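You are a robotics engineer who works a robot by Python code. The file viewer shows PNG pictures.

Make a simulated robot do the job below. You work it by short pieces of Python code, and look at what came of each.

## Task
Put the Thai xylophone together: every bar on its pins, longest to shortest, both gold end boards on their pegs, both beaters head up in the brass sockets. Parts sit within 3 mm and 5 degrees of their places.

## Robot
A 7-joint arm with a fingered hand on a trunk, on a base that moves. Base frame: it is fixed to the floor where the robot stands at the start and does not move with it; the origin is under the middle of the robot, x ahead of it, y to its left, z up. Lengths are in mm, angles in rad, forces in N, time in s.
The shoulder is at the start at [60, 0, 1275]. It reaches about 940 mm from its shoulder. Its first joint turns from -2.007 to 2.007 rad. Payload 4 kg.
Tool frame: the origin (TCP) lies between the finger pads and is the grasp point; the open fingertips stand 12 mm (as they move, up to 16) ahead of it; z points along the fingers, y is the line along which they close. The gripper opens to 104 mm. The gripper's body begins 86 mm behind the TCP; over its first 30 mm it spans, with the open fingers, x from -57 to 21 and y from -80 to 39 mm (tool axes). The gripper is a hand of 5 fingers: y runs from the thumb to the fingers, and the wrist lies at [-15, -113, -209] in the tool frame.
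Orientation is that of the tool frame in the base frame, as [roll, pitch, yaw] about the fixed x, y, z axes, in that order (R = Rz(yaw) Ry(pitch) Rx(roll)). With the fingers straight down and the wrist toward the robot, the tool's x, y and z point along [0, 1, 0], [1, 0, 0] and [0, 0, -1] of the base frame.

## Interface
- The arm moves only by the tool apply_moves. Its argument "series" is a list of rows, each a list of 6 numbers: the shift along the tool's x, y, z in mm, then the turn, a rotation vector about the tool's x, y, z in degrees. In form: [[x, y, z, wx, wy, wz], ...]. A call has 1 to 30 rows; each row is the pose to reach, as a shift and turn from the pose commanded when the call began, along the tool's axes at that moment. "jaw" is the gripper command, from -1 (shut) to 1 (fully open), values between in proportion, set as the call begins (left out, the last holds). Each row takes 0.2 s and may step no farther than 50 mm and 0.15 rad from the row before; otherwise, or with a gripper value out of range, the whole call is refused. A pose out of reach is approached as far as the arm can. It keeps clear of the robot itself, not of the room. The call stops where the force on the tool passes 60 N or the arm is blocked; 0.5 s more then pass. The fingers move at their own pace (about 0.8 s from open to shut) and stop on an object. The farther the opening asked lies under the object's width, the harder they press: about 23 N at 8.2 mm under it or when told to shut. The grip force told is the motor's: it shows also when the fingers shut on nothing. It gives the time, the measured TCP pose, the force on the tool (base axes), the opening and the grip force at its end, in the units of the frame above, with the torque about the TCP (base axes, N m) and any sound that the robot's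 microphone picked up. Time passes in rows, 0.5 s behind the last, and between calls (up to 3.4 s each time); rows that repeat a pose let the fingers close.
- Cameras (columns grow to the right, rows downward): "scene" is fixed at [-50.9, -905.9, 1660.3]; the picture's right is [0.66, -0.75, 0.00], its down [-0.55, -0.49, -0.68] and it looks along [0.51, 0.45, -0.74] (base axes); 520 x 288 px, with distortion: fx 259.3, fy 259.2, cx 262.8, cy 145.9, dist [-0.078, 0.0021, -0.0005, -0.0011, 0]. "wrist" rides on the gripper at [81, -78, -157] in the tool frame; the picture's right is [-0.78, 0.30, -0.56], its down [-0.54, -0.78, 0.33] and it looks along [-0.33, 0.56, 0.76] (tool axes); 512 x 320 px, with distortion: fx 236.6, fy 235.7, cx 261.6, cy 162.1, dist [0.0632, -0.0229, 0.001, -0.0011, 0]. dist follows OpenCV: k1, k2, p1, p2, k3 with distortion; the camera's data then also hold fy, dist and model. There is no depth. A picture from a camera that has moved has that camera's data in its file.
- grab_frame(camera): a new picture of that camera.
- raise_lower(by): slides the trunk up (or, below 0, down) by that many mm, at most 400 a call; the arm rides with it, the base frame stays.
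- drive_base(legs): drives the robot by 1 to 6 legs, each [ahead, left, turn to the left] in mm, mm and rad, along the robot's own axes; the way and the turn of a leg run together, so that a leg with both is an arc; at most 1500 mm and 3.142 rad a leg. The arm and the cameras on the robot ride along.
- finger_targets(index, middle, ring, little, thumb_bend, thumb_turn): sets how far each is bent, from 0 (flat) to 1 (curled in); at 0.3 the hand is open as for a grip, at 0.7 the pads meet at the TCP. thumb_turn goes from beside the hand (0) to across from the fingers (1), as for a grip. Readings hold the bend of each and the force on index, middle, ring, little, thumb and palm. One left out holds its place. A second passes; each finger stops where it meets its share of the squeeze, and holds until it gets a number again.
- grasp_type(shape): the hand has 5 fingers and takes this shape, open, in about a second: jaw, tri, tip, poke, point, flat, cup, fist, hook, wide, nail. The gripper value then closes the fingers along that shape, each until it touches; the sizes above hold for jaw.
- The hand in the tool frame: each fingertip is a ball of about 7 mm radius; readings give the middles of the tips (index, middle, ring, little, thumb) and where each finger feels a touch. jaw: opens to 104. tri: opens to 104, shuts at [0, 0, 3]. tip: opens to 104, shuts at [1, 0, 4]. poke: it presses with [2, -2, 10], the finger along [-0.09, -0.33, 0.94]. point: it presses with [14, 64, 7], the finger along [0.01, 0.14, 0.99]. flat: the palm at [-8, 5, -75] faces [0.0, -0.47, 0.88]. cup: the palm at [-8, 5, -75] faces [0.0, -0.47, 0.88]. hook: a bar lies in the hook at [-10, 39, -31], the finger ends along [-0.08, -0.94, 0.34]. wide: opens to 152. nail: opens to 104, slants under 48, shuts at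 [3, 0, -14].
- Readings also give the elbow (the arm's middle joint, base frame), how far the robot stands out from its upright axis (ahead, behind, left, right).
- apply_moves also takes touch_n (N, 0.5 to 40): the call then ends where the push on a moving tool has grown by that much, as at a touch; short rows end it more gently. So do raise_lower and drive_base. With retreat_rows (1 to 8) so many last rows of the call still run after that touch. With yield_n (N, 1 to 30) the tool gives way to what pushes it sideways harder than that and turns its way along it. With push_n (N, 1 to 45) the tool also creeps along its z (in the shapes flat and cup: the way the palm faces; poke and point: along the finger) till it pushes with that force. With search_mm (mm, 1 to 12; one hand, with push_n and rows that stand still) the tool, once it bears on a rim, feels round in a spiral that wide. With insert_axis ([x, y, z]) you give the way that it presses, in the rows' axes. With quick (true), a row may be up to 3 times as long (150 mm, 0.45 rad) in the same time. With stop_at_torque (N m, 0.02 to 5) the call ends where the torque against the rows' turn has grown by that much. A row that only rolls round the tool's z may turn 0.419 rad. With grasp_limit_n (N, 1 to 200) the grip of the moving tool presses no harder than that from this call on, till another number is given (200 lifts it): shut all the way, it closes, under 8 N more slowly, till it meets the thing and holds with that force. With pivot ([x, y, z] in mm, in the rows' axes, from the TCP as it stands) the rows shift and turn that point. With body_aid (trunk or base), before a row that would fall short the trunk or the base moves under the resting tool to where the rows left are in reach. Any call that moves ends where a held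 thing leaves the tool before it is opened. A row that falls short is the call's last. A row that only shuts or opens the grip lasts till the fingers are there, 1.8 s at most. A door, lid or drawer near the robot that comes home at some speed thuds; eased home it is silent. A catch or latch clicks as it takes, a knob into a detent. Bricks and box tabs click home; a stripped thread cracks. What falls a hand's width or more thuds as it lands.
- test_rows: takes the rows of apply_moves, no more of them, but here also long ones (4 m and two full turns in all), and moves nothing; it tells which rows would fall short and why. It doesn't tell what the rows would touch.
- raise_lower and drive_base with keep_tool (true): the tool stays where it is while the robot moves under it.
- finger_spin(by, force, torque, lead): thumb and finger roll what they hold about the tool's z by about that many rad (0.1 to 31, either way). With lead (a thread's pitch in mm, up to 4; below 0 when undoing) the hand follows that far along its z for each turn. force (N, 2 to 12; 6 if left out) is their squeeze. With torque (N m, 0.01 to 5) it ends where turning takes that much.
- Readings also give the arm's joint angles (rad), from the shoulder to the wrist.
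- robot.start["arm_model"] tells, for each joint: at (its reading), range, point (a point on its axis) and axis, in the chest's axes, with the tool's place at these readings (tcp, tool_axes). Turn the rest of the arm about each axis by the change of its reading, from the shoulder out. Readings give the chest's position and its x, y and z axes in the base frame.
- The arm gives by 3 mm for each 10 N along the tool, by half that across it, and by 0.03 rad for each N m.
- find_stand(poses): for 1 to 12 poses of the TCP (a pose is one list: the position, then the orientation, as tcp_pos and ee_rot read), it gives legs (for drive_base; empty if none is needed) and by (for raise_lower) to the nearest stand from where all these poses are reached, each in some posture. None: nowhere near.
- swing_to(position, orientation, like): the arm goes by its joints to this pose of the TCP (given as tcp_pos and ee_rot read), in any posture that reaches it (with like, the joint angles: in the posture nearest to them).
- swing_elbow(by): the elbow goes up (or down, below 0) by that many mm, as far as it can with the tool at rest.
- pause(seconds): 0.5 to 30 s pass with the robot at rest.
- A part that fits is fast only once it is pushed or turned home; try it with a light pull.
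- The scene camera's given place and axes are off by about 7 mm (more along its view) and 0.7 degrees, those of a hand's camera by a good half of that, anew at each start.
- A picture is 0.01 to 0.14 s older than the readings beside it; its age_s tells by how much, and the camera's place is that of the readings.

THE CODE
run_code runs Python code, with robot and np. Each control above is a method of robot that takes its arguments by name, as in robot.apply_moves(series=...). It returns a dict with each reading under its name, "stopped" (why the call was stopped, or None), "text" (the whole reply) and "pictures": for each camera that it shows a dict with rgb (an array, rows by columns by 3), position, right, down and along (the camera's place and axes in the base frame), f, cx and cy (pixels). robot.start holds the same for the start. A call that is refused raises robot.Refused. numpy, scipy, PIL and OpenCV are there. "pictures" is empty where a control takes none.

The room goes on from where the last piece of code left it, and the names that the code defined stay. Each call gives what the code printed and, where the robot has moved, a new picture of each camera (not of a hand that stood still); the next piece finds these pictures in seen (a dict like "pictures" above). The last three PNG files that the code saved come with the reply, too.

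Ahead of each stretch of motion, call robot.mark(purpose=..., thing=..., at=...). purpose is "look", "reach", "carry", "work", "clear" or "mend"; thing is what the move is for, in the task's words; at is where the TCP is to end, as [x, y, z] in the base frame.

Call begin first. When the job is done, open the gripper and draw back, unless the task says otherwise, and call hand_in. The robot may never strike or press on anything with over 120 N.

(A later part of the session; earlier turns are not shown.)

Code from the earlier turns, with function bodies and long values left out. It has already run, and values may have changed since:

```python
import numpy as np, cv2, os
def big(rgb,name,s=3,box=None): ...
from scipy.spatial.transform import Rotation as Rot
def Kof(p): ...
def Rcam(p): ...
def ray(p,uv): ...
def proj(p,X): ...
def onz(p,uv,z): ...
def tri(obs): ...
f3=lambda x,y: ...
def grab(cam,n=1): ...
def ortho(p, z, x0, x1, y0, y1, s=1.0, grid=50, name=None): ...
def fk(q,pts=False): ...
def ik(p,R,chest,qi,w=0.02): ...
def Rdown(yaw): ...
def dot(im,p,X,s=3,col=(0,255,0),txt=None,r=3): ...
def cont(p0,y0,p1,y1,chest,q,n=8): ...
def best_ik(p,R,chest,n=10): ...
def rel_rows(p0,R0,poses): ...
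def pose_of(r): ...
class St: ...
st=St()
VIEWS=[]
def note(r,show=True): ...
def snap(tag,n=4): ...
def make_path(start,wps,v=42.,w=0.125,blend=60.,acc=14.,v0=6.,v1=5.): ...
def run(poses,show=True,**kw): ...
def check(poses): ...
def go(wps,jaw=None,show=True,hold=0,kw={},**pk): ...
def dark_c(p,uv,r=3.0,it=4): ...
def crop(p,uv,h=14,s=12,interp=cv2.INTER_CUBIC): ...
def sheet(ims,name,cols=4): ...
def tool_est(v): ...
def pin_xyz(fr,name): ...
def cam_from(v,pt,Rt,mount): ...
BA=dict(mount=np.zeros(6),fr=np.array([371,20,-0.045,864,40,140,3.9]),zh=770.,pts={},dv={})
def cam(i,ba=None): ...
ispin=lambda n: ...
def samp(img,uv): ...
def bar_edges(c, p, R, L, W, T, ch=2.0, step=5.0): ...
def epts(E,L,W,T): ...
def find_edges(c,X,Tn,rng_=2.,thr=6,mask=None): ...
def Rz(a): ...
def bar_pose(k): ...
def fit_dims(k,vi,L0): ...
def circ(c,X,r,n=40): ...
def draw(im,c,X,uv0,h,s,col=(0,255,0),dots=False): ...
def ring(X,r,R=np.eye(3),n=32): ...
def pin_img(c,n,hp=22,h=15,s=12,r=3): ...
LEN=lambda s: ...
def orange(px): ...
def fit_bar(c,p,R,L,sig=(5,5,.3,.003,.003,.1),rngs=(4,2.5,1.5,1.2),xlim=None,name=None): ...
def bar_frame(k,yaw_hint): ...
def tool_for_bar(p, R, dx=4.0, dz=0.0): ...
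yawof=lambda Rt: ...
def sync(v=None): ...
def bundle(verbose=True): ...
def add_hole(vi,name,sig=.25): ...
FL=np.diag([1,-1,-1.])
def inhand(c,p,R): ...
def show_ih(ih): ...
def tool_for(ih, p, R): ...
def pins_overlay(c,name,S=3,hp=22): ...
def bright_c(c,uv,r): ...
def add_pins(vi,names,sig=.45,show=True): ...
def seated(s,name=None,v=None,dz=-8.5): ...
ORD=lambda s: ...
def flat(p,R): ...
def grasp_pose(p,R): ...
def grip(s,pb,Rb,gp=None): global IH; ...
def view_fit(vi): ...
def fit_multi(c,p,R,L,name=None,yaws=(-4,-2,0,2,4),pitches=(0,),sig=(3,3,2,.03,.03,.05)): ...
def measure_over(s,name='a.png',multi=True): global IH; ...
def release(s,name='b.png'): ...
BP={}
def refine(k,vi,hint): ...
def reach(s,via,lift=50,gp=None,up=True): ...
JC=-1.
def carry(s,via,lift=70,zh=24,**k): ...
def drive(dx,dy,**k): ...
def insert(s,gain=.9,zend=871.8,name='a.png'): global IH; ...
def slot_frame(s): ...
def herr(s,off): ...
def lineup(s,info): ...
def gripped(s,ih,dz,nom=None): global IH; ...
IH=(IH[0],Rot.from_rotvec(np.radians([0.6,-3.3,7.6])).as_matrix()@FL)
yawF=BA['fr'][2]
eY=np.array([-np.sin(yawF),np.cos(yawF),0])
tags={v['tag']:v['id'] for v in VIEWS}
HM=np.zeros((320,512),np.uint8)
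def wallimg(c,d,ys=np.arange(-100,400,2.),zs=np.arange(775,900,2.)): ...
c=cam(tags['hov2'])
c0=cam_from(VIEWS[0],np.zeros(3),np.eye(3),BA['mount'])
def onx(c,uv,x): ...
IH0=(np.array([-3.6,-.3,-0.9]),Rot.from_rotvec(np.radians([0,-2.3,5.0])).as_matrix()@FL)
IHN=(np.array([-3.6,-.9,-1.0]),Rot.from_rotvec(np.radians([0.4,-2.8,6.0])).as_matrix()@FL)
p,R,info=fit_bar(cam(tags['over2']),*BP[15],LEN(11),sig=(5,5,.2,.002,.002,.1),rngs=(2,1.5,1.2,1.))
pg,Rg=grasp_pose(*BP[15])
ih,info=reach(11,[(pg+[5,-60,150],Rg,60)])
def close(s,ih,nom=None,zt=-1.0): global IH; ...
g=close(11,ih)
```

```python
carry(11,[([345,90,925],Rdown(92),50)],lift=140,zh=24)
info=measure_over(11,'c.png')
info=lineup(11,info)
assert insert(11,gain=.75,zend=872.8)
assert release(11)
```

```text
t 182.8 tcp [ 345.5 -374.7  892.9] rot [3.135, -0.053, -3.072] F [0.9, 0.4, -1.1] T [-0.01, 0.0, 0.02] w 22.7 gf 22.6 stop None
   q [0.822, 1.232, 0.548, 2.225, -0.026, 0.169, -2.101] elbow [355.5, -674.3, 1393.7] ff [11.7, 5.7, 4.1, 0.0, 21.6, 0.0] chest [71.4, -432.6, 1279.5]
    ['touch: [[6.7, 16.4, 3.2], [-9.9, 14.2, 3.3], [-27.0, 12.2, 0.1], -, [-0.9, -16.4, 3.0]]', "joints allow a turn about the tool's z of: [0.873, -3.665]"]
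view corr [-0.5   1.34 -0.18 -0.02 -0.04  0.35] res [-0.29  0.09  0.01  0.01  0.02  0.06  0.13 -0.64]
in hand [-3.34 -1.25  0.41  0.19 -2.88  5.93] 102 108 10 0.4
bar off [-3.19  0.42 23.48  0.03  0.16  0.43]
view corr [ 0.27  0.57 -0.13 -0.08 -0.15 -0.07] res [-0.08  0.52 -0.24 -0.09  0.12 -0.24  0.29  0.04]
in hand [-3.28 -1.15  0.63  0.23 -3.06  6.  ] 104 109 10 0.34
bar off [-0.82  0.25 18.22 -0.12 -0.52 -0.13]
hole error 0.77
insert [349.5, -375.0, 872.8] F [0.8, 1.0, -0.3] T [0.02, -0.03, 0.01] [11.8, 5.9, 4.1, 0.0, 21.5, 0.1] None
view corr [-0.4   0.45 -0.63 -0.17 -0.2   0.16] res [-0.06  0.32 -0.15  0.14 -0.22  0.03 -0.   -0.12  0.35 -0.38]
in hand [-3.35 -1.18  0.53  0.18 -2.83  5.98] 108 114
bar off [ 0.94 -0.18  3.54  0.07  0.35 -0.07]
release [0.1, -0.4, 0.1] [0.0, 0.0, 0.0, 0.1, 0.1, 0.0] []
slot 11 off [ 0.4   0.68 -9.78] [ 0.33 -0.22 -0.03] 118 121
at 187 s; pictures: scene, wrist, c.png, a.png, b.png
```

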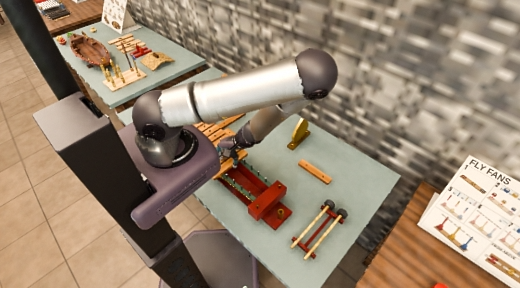

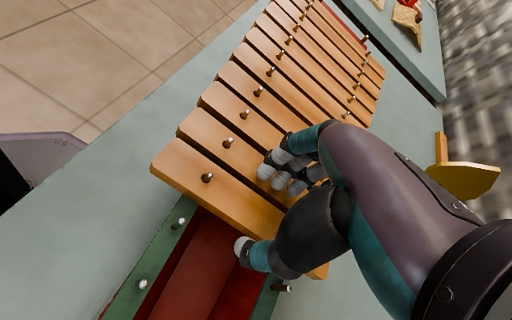

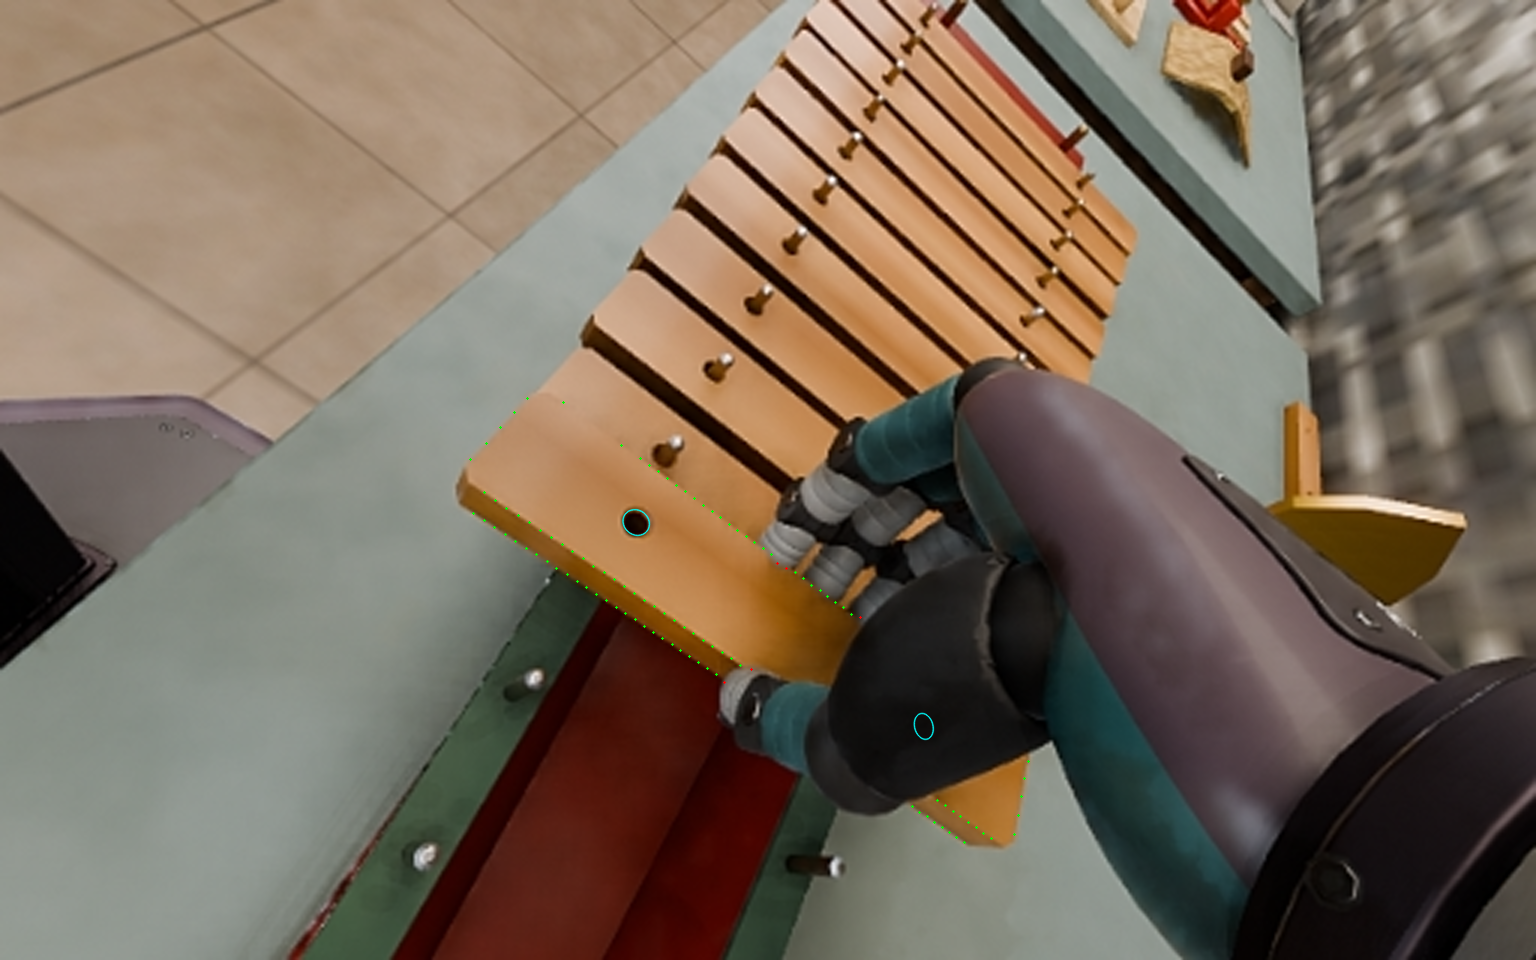

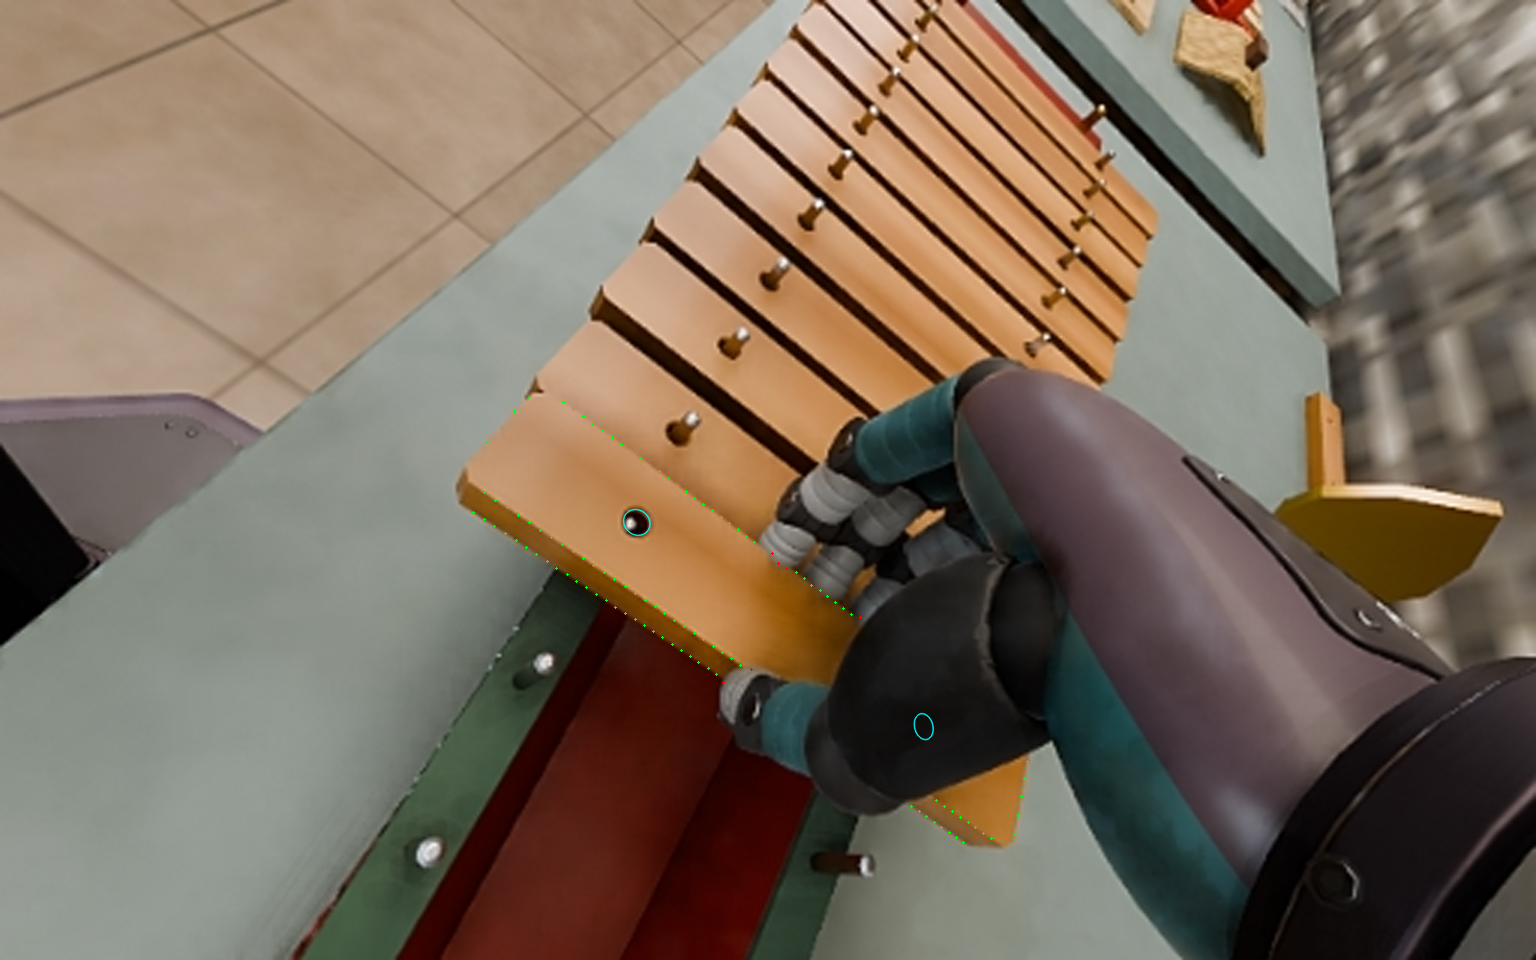

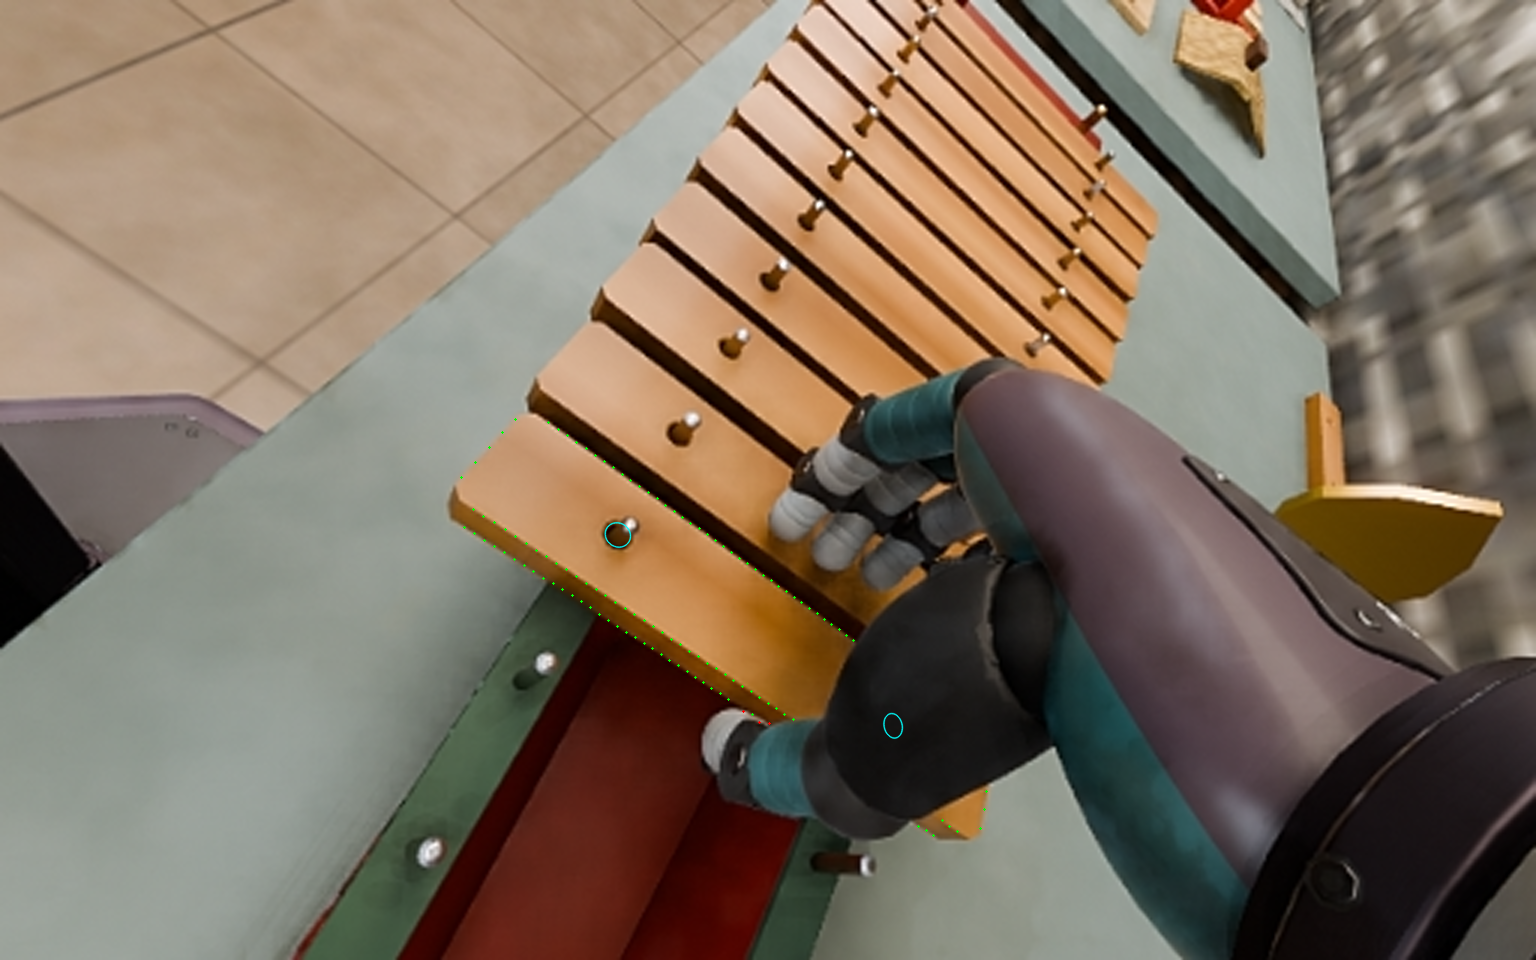

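```python
IH0=(np.array([-3.6,-.6,-1.2]),Rot.from_rotvec(np.radians([0,-2.3,5.5])).as_matrix()@FL)
pg,Rg=grasp_pose(*BP[6])
ih,info=reach(12,[(pg+[-70,-60,140],Rg,50)])
assert info['inl']>.8*info['n'] and abs(ih[0][1])<5 and abs(ih[0][2])<3.5
g=close(12,ih); assert g[0][2]<0.2
carry(12,[],lift=135,zh=24)
info=measure_over(12,'c.png')
info=lineup(12,info)
assert insert(12,gain=.75,zend=872.8)
assert release(12)
```

```text
down [601.2, -117.7, 773.0] aim [ 601.58 -115.5   772.95] [0.2, 0.4, -0.6] [0.0, 0.0, 0.0, 0.0, 0.0, 0.1] [-0.106, 1.635, 0.52, 1.023, 0.272, 0.496, -1.763] [476.9, -393.4, 1253.9]
bar in tool [-4.78  0.9  -0.32 -0.22 -2.32  5.7 ] 114 114 8
dz 0.68 [-0.  0.  0.]
grip 23.9 23.1 [11.4, 6.3, 3.3, 0.0, 20.7, 0.0] [-0.3, -0.3, 0.2] ['touch: [[7.2, 15.4, 4.8], [-9.9, 14.2, 4.1], [-26.7, 11.7, 0.9], -, [0.6, -16.6, 2.9]]']
gripped [-3.69 -0.83 -1.28  0.07 -2.46  8.05] 108 111
t 198.2 tcp [ 346.3 -415.1  891.8] rot [3.137, -0.053, -3.062] F [-0.5, 0.4, -1.2] T [0.02, 0.01, 0.0] w 22.9 gf 22.9 stop None
   q [0.901, 1.197, 0.499, 2.187, 0.016, 0.278, -2.238] elbow [334.0, -690.3, 1407.3] ff [11.0, 6.8, 3.5, 0.0, 21.3, 0.0] chest [70.9, -433.9, 1278.3]
    ['touch: [[7.4, 15.8, 3.4], [-10.9, 14.8, 4.0], [-26.9, 13.2, 0.7], -, [-1.5, -16.5, 3.1]]', "joints allow a turn about the tool's z of: [0.698, -3.665]"]
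view corr [-0.24  0.2  -0.69 -0.01  0.06  0.18] res [-0.32  0.07  0.37 -0.01  0.01  0.1  -0.28 -0.23]
in hand [-4.66 -0.81 -1.07  0.63 -2.68  5.74] 103 109 9 0.47
bar off [ 0.62 -0.11 22.81 -0.49  0.3   1.21]
view corr [ 0.    0.81 -0.12 -0.04 -0.04  0.04] res [-0.11  0.24  0.08 -0.18 -0.    0.02  0.05 -0.14]
in hand [-4.72 -1.01 -1.15  0.37 -2.36  5.98] 105 109 8 0.56
bar off [ 0.7   0.11 18.88  0.42 -0.03  0.05]
hole error 0.75
insert [344.9, -414.7, 873.9] F [-0.2, -0.1, -0.6] T [0.0, -0.01, 0.02] [12.0, 6.8, 3.4, 0.0, 21.1, 0.1] None
view corr [ 0.31  0.14 -1.05 -0.24 -0.18  0.29] res [-0.19  0.24 -0.42  0.12  0.02  0.1   0.13 -0.17  0.23 -0.07]
in hand [-4.77 -1.02 -1.19  0.25 -2.57  6.06] 107 111
bar off [-0.47 -0.09  5.74  0.16  0.16  0.  ]
release [0.7, 0.0, 0.0] [0.1, 0.0, 0.0, 0.0, 0.0, 0.0] []
slot 12 off [-0.25 -0.07 -9.16] [ 0.16 -0.11  0.16] 105 114
at 201 s; pictures: scene, wrist, c.png, a.png, b.png
```

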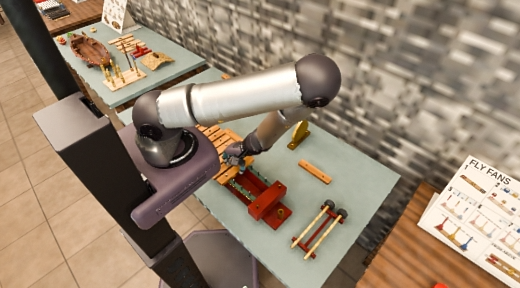

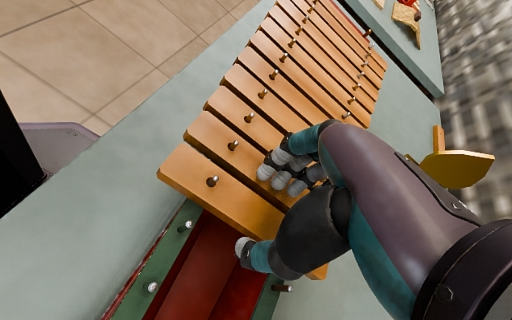

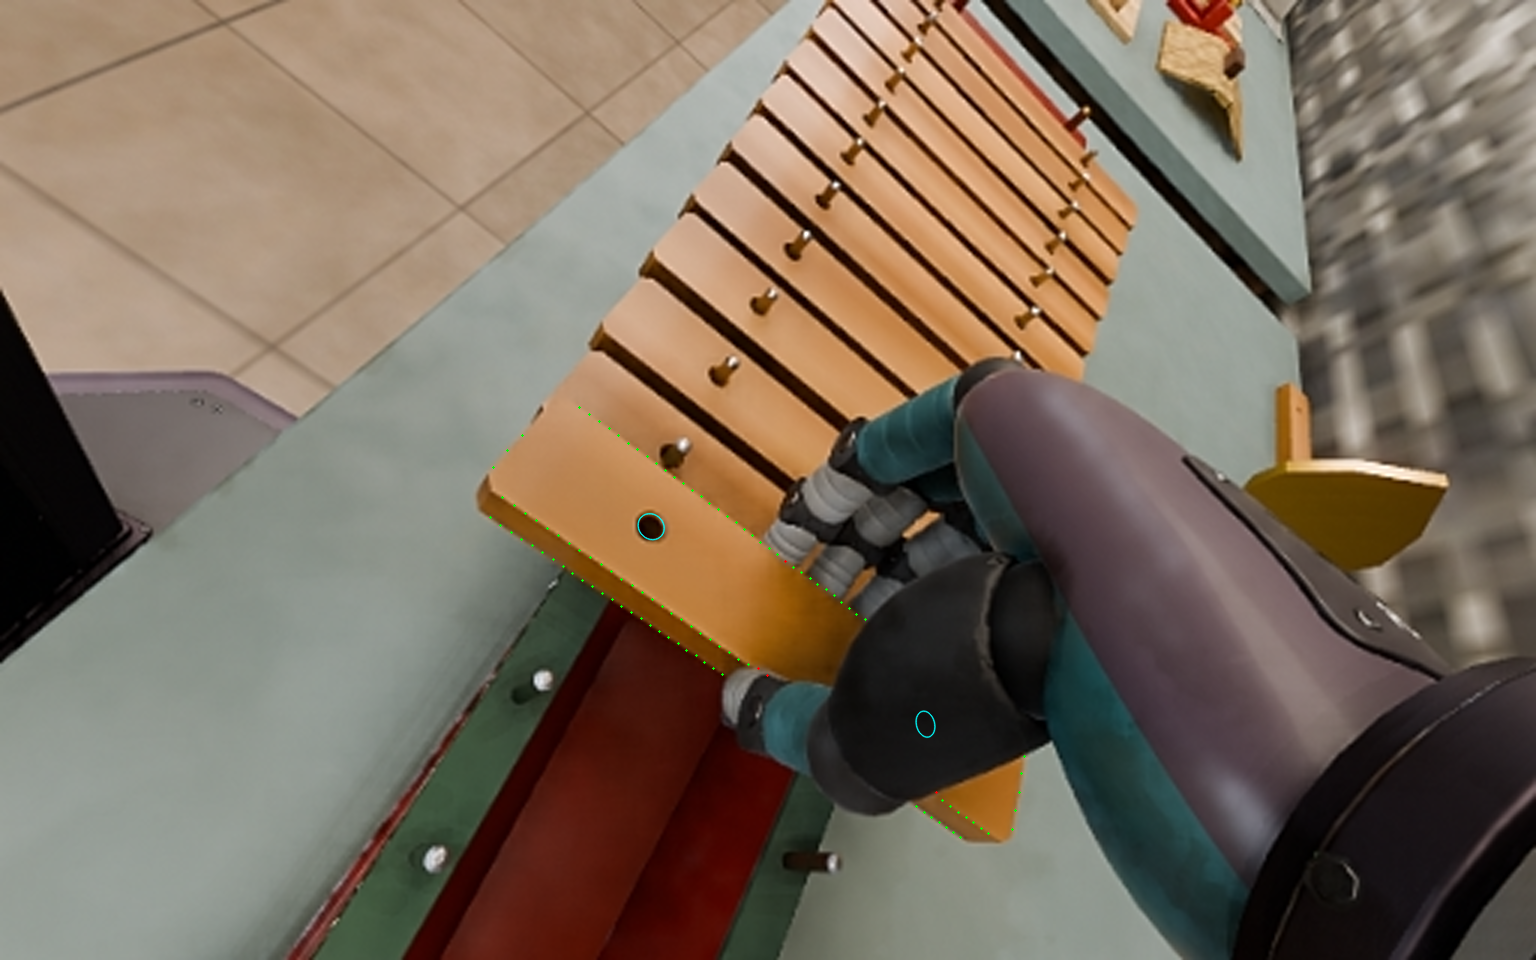

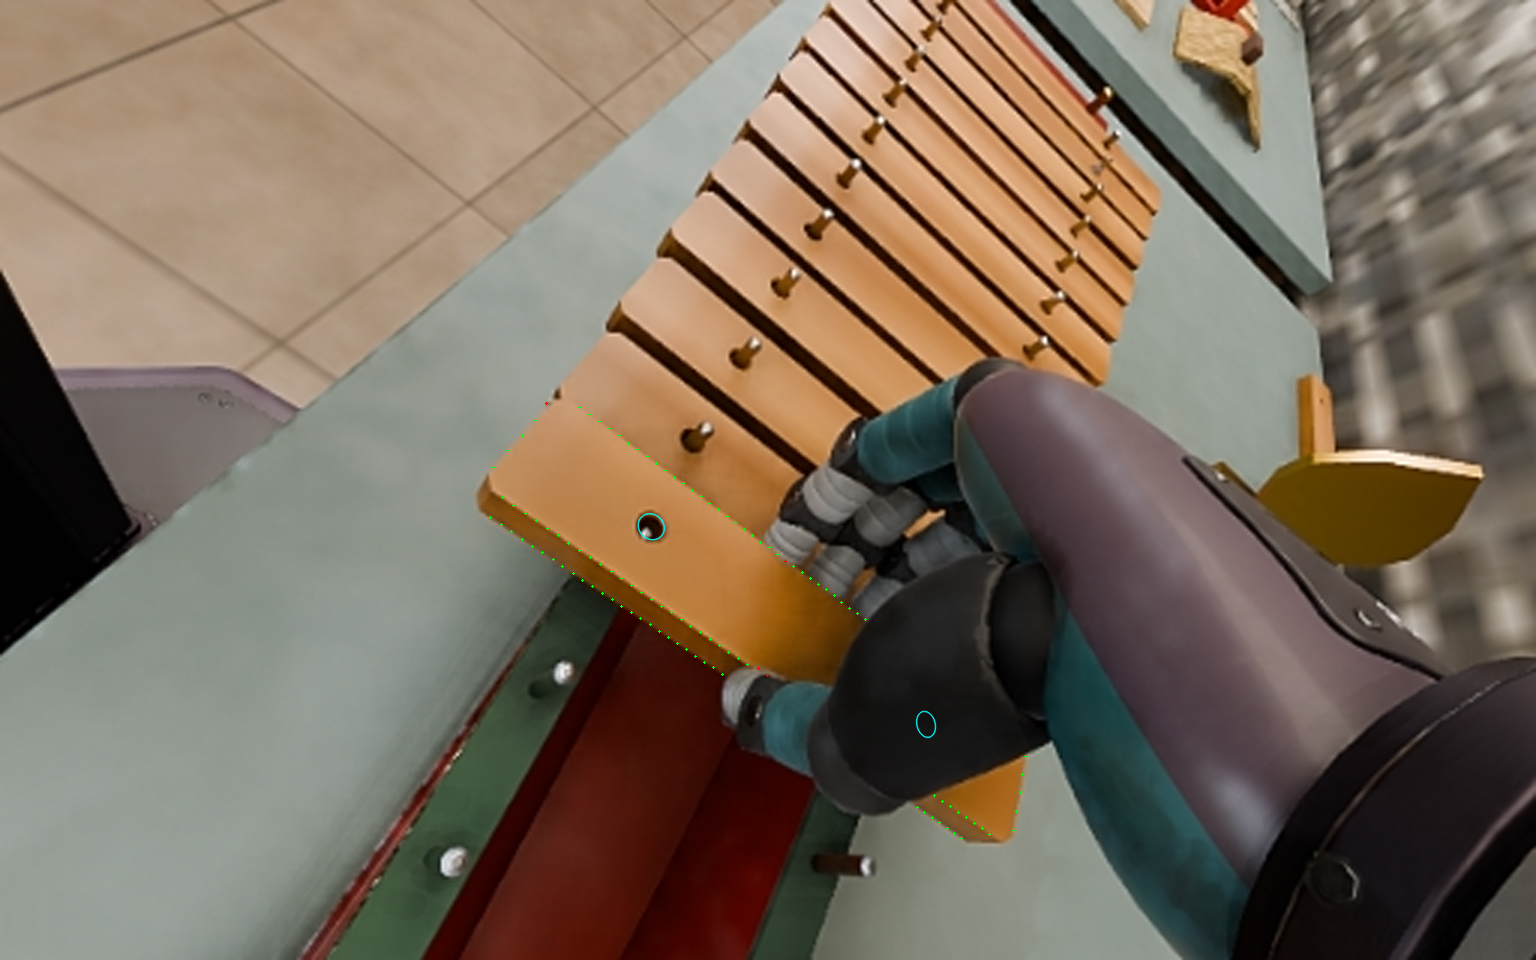

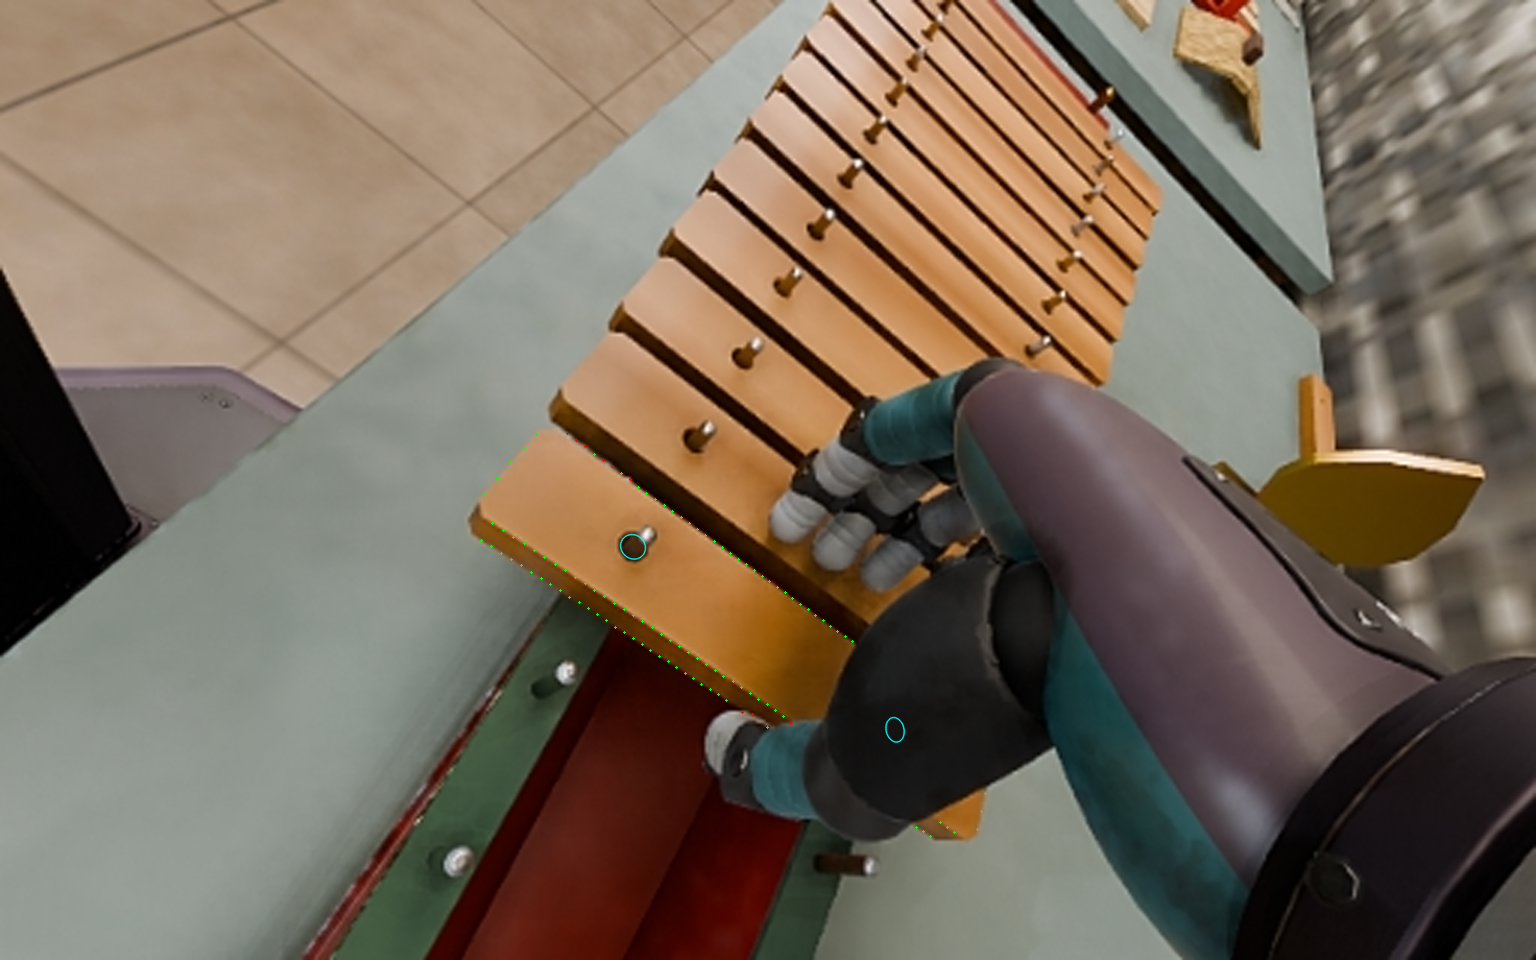

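```python
sync(); base=np.array([*st.r['robot x, y, heading'][:2],0.])
pb1,Rb1=BP[1]; pg1,Rg1=grasp_pose(pb1-[25,0,0],Rb1)
p13,R13=tool_for(IHN,slot_frame(13)[0]+[0,0,5],slot_frame(13)[1])
for stand in([120,-130],[130,-170],[140,-200]):
    sh=base-np.r_[stand,0]
    W=[(st.cmd[0]+[0,0,55],st.cmd[1]),(np.array([620,100,930])+sh,Rdown(20)),(pg1+[0,0,85]+sh,Rg1),(pg1+sh,Rg1),(pg1+[0,0,100]+sh,Rg1),(np.array([600,100,920])+sh,Rdown(15)),(p13+[0,0,45]+sh,R13),(p13+sh,R13)]
    print(stand,robot.test_rows(series=rel_rows(*st.cmd,W))['text'].split('\nfingertips')[0])
```

```text
[120, -130] every row is in reach
[130, -170] every row is in reach
[140, -200] every row is in reach
at 201 s; pictures: scene, wrist
```

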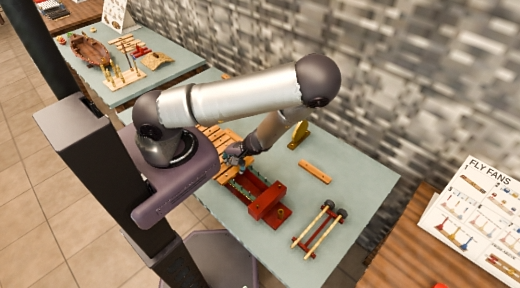

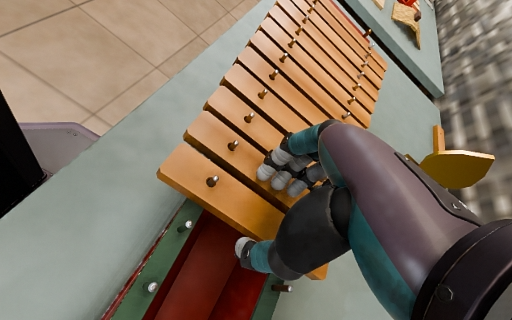

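```python
go([(st.cmd[0]+[0,0,55],st.cmd[1])],show=False)
IHD=(np.array([-2.5,33.,11.3]),FL.copy())     # bar top under the finger tips
pd,Rd=tool_for(IHD,*BP[1]); print(pd,yawof(Rd))
robot.mark(purpose='reach',thing=ORD(13),at=list(map(float,pd)))
drive(130-base[0],-170-base[1])
r=go([([620,110,925],Rdown(20),100),(pd+[-15,0,70],Rd,40),(pd+[0,0,12],Rd)],v1=3.,acc=12.)
v=snap('hov13'); c=cam(v['id'])
p,R,info=fit_bar(c,*BP[1],LEN(13),sig=(5,5,2,.005,.005,.1),rngs=(4,3,2,1.5,1.2),name='a.png'); print(p,show_ih(inhand(c,p,R)),info)
for a in('s3','dropped','hov2','s2'):
    sc=[]; ds=np.arange(880,980,2.)
    for d in ds:
        A,ma=wallimg(cam(tags[a]),d); B,mb=wallimg(c,d); m=ma&mb
        sc.append(np.corrcoef(A[m],B[m])[0,1] if m.sum()>300 else -1)
    print(a,ds[np.argmax(sc)],round(max(sc),2))
```

```text
[821.55 153.63 785.3 ] -4.88138707337629
t 204.8 tcp [ 399.5 -153.5  927.8] rot [3.134, -0.041, -3.076] F [-0.4, -0.4, -0.9] T [0.03, -0.03, 0.02] w 49.9 gf 0.1 stop None
   q [0.955, 1.086, 0.56, 2.262, 0.024, 0.309, -2.199] elbow [364.0, -424.0, 1440.3] ff [0.0, 0.1, 0.0, 0.0, 0.0, 0.0] chest [126.7, -173.8, 1278.6]
[125.8, -170.2, 0.013]
t 209.9 tcp [821.6 152.6 797.8] rot [3.137, 0.003, 1.488] F [0.3, 0.3, 0.8] T [-0.01, -0.03, 0.0] w 49.9 gf 0.1 stop None
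   q [-0.253, 1.845, 1.044, 0.62, 1.08, -0.799, -1.696] elbow [511.7, -85.5, 1184.7] ff [0.0, 0.0, 0.1, 0.0, 0.0, 0.0] chest [127.5, -171.0, 1277.6]
    ["joints allow a turn about the tool's z of: [0.349, -0.524]"]
[854.58 146.84 772.94] [-2.34 33.14 24.96  0.25  0.23  0.08] {'n': 116, 'inl': 112, 'med': 0.046, 'dx': array([-1.45, -0.49, -1.06, -0.02, -0.02,  0.01]), 'ends': 5}
s3 916.0 0.94
dropped 918.0 0.9
hov2 908.0 0.97
s2 916.0 0.92
at 210 s; pictures: scene, wrist, a.png
```

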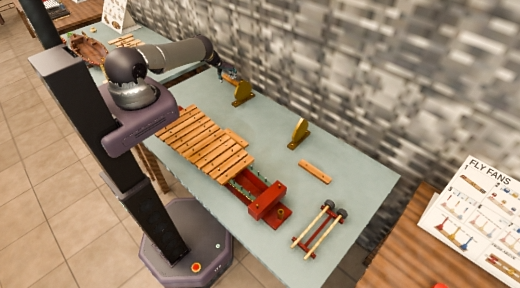

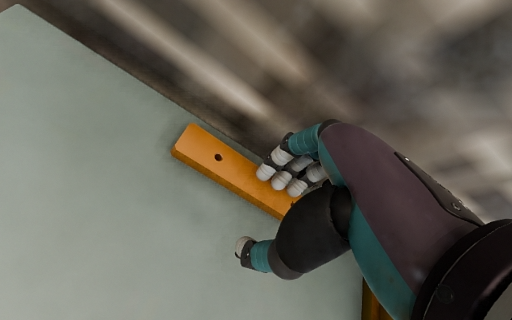

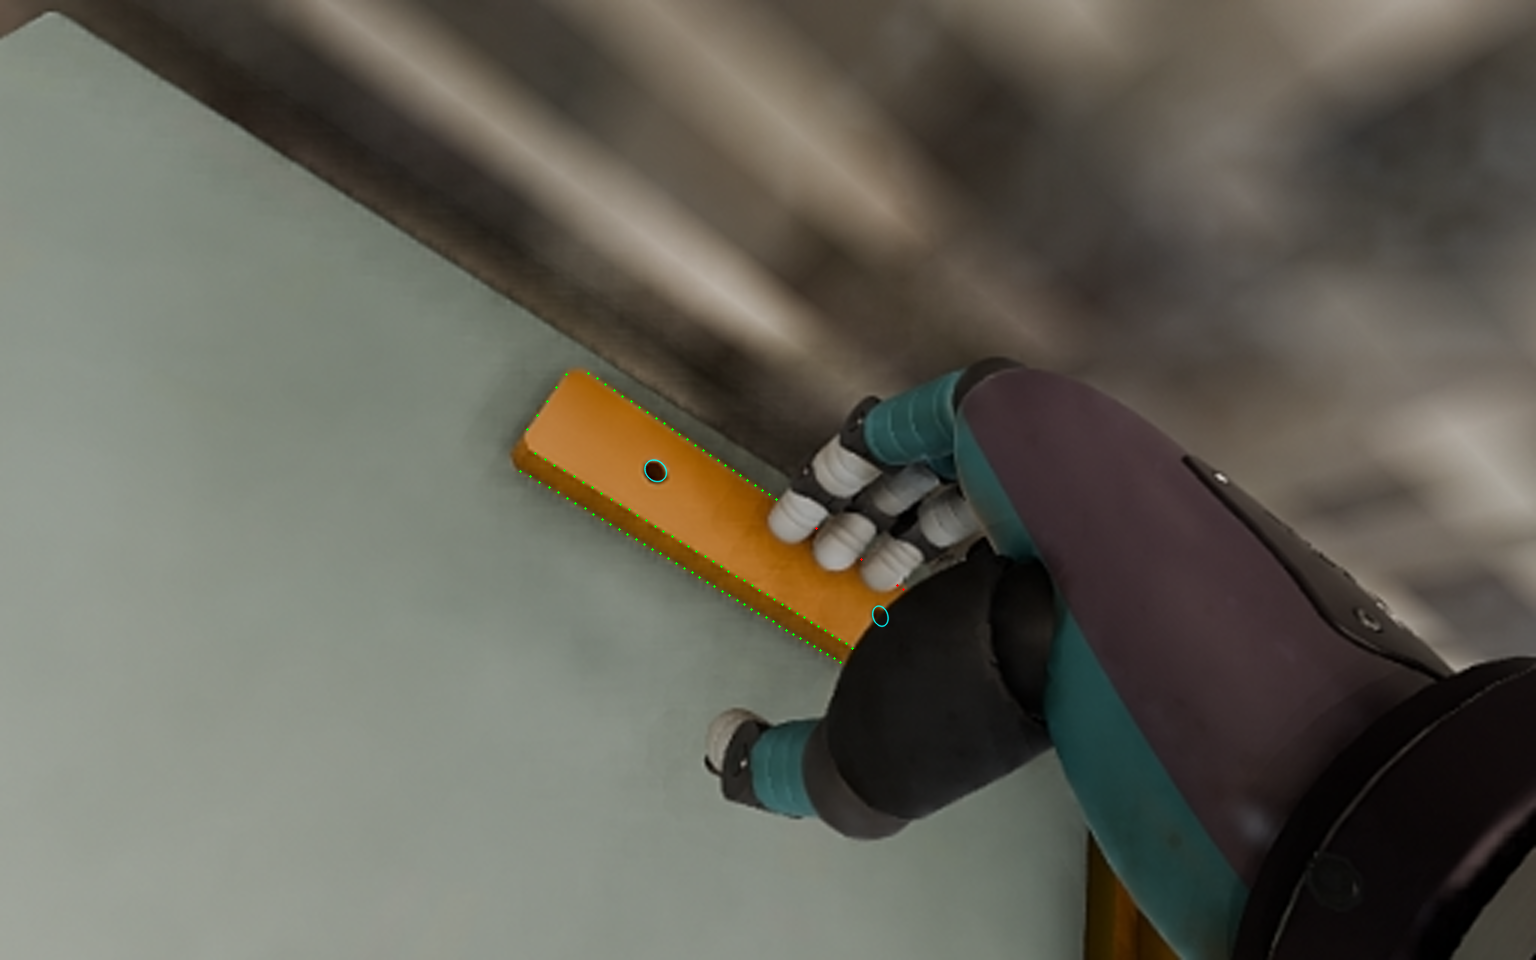

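```python
sync(); p0,R0=st.cmd
robot.mark(purpose='work',thing=ORD(13)+' (draw it off the wall)',at=list(map(float,pd-R0[:,1]*32)))
r=run([(p0-[0,0,d],R0) for d in(5,9,12,14,15.5)],touch_n=3.)
p0,R0=st.cmd
assert sum(r['finger forces'][:3])>1
r=run([(p0-R0[:,1]*d,R0) for d in(3,9,16,23,29,32)],push_n=4.)
v=snap('drag13'); c=cam(v['id']); pt,Rt=c['tool']
p,R,info=fit_multi(c,np.r_[(pt+Rt@IHD[0])[:2],773.5],BP[1][1],LEN(13),'a.png',yaws=(-8,-4,0,4,8)); print(p,show_ih(inhand(c,p,R)),info)
```

```text
t 211.4 tcp [821.7 154.3 786.1] rot [3.135, 0.003, 1.488] F [-0.7, 0.7, 1.6] T [-0.01, -0.09, 0.05] w 49.9 gf 0.0 stop stopped in row 5: the force on the tool changed by as much as was asked; the commanded pose now lies on the row's line, as far along as the tool got
   q [-0.276, 1.873, 1.044, 0.564, 1.087, -0.775, -1.71] elbow [506.7, -77.1, 1175.6] ff [0.7, 0.5, 0.0, 0.0, 0.0, 0.0] chest [127.3, -170.9, 1277.6]
    ['touch: [[10.0, 34.3, 11.9], [-7.1, 30.9, 12.0], -, -, -]', "joints allow a turn about the tool's z of: [0.349, -0.524]", "stopped in row 5: the force on the tool changed by as much as was asked; the commanded pose now lies on the row's line, as far along as the tool got"]
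t 213.1 tcp [789.6 156.1 782.3] rot [3.137, 0.003, 1.486] F [1.1, -0.5, 0.3] T [-0.01, 0.03, -0.02] w 50.3 gf 0.1 stop None
   q [-0.227, 1.834, 0.99, 0.757, 1.004, -0.826, -1.538] elbow [513.3, -95.0, 1187.0] ff [0.0, 0.0, 0.0, 0.0, 0.0, 0.0] chest [127.4, -171.0, 1277.6]
    ["joints allow a turn about the tool's z of: [0.524, -0.698]"]
[821.33 149.79 773.4 ] [-2.72 31.82  9.1   0.29  0.02  0.3 ] {'n': 25, 'inl': 25, 'med': 0.061, 'dx': array([ 0.08,  0.03, -0.01,  0.  , -0.01, -0.03]), 'ends': 1, 'hole': np.float64(9.22)}
at 213 s; pictures: scene, wrist, a.png
```

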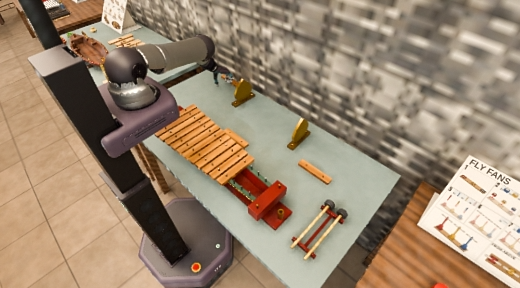

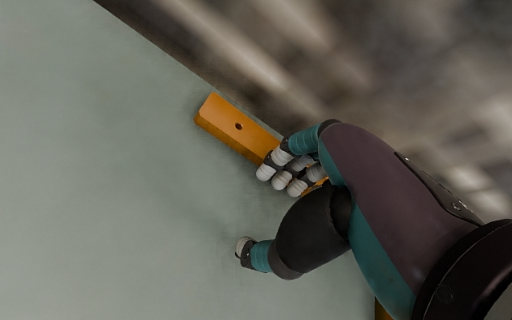

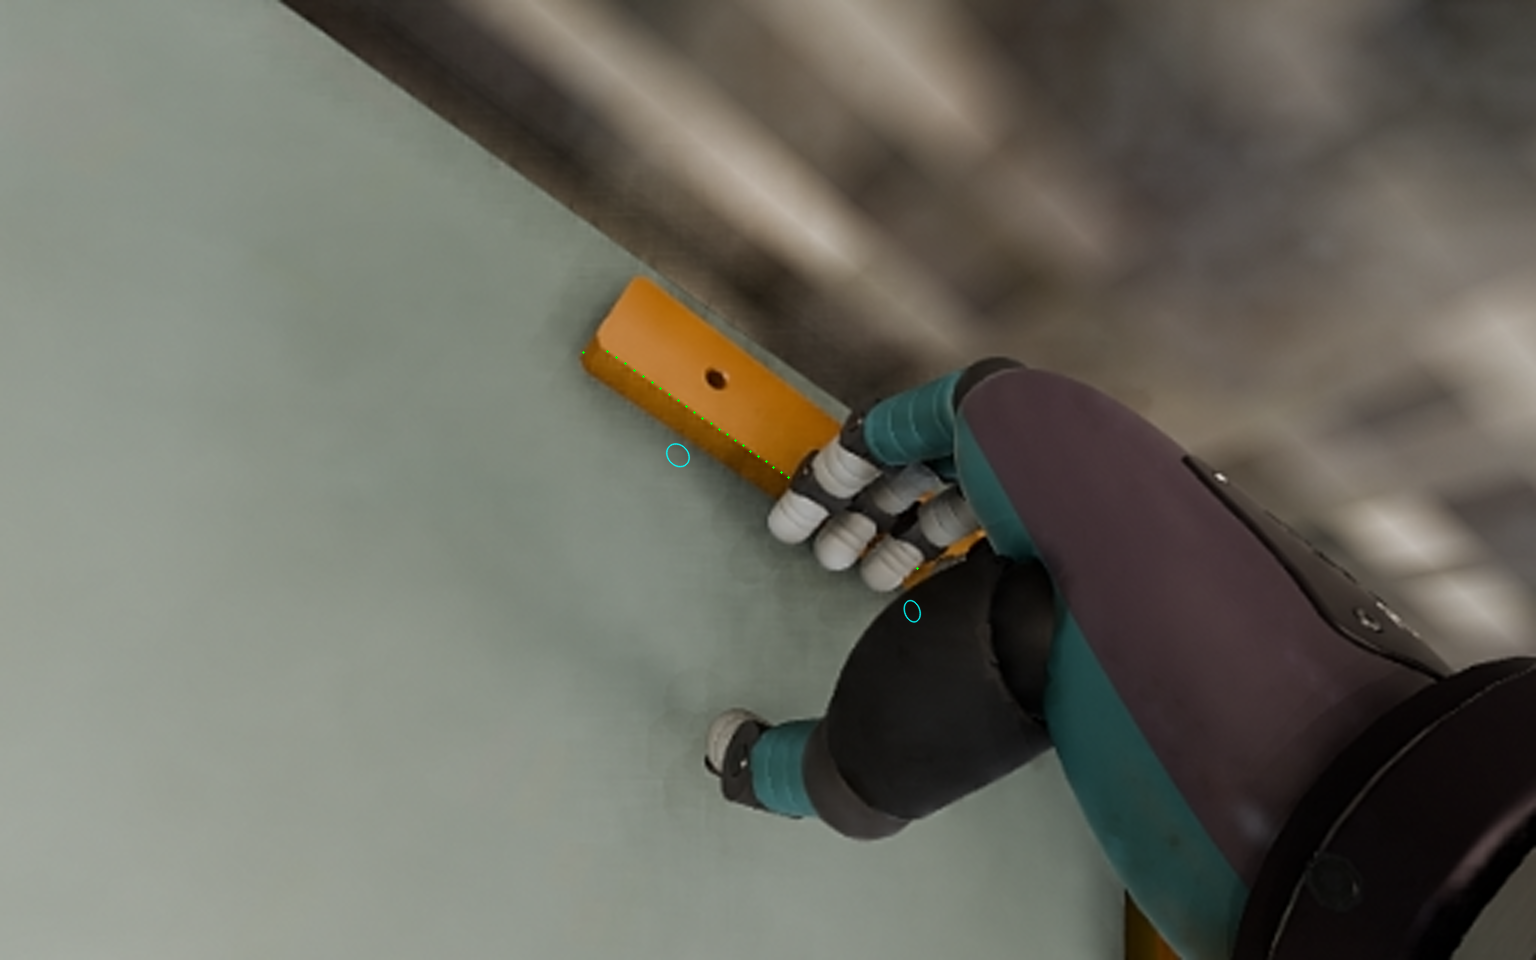

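```python
p,R,info=fit_bar(c,BP[1][0]+[0,-1,-.7],BP[1][1],LEN(13),sig=(5,5,1,.005,.005,.1),rngs=(4,3,2,1.5,1.2)); print(p,yawof(R@FL),info); BP[1]=flat(p,R)
assert info['inl']>50
IHK=(np.array([-9.,59-7-16-4.5,.8]),FL.copy())
pk,Rk=tool_for(IHK,*BP[1]); print(pk,'outermost x',(pk+Rk@[-11,74,0])[0])
sync(); robot.mark(purpose='mend',thing=ORD(13)+' (draw it off the wall)',at=list(map(float,pk)))
run([(st.cmd[0]+[0,0,8],st.cmd[1]),(st.cmd[0]+[3,0,15],st.cmd[1])],show=False)
r=go([(pk+[0,0,21],Rk)],jaw=1.,v=12,v0=4,v1=4,acc=4)
v=snap('hook13'); c=cam(v['id'])
p,R,info=fit_bar(c,*BP[1],LEN(13),sig=(5,5,2,.005,.005,.1),rngs=(4,3,2,1.5,1.2),name='a.png'); print(p,show_ih(inhand(c,p,R)),info,r['fingertips'])
```

```text
[854.12 146.92 772.31] -5.097058568935924 {'n': 91, 'inl': 86, 'med': 0.067, 'dx': array([-0.42,  0.06, -0.99,  0.12, -0.04, -0.22]), 'ends': 5}
[823.55 158.68 774.8 ] outermost x 896.2782815009676
t 215.3 tcp [821.8 159.8 795.7] rot [-3.137, -0.001, 1.486] F [-0.7, -1.1, 0.1] T [0.05, -0.01, 0.01] w 96.2 gf 0.1 stop None
   q [-0.279, 1.854, 1.045, 0.572, 1.119, -0.787, -1.73] elbow [505.1, -78.7, 1183.0] ff [0.0, 0.1, 0.0, 0.1, 0.0, 0.0] chest [127.5, -170.9, 1277.6]
    ["joints allow a turn about the tool's z of: [0.349, -0.524]"]
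[853.82 148.14 773.  ] [-8.9  32.2  23.09 -0.23 -0.11  0.08] {'n': 123, 'inl': 123, 'med': 0.061, 'dx': array([ 1.19,  0.42, -1.  ,  0.02,  0.05,  0.18]), 'ends': 5} [[6.3, 57.8, 3.4], [-11.1, 58.7, 4.1], [-27.9, 57.9, 0.7], [-41.6, 55.0, -18.2], [0.2, -59.2, 2.0]]
at 216 s; pictures: scene, wrist, a.png
```

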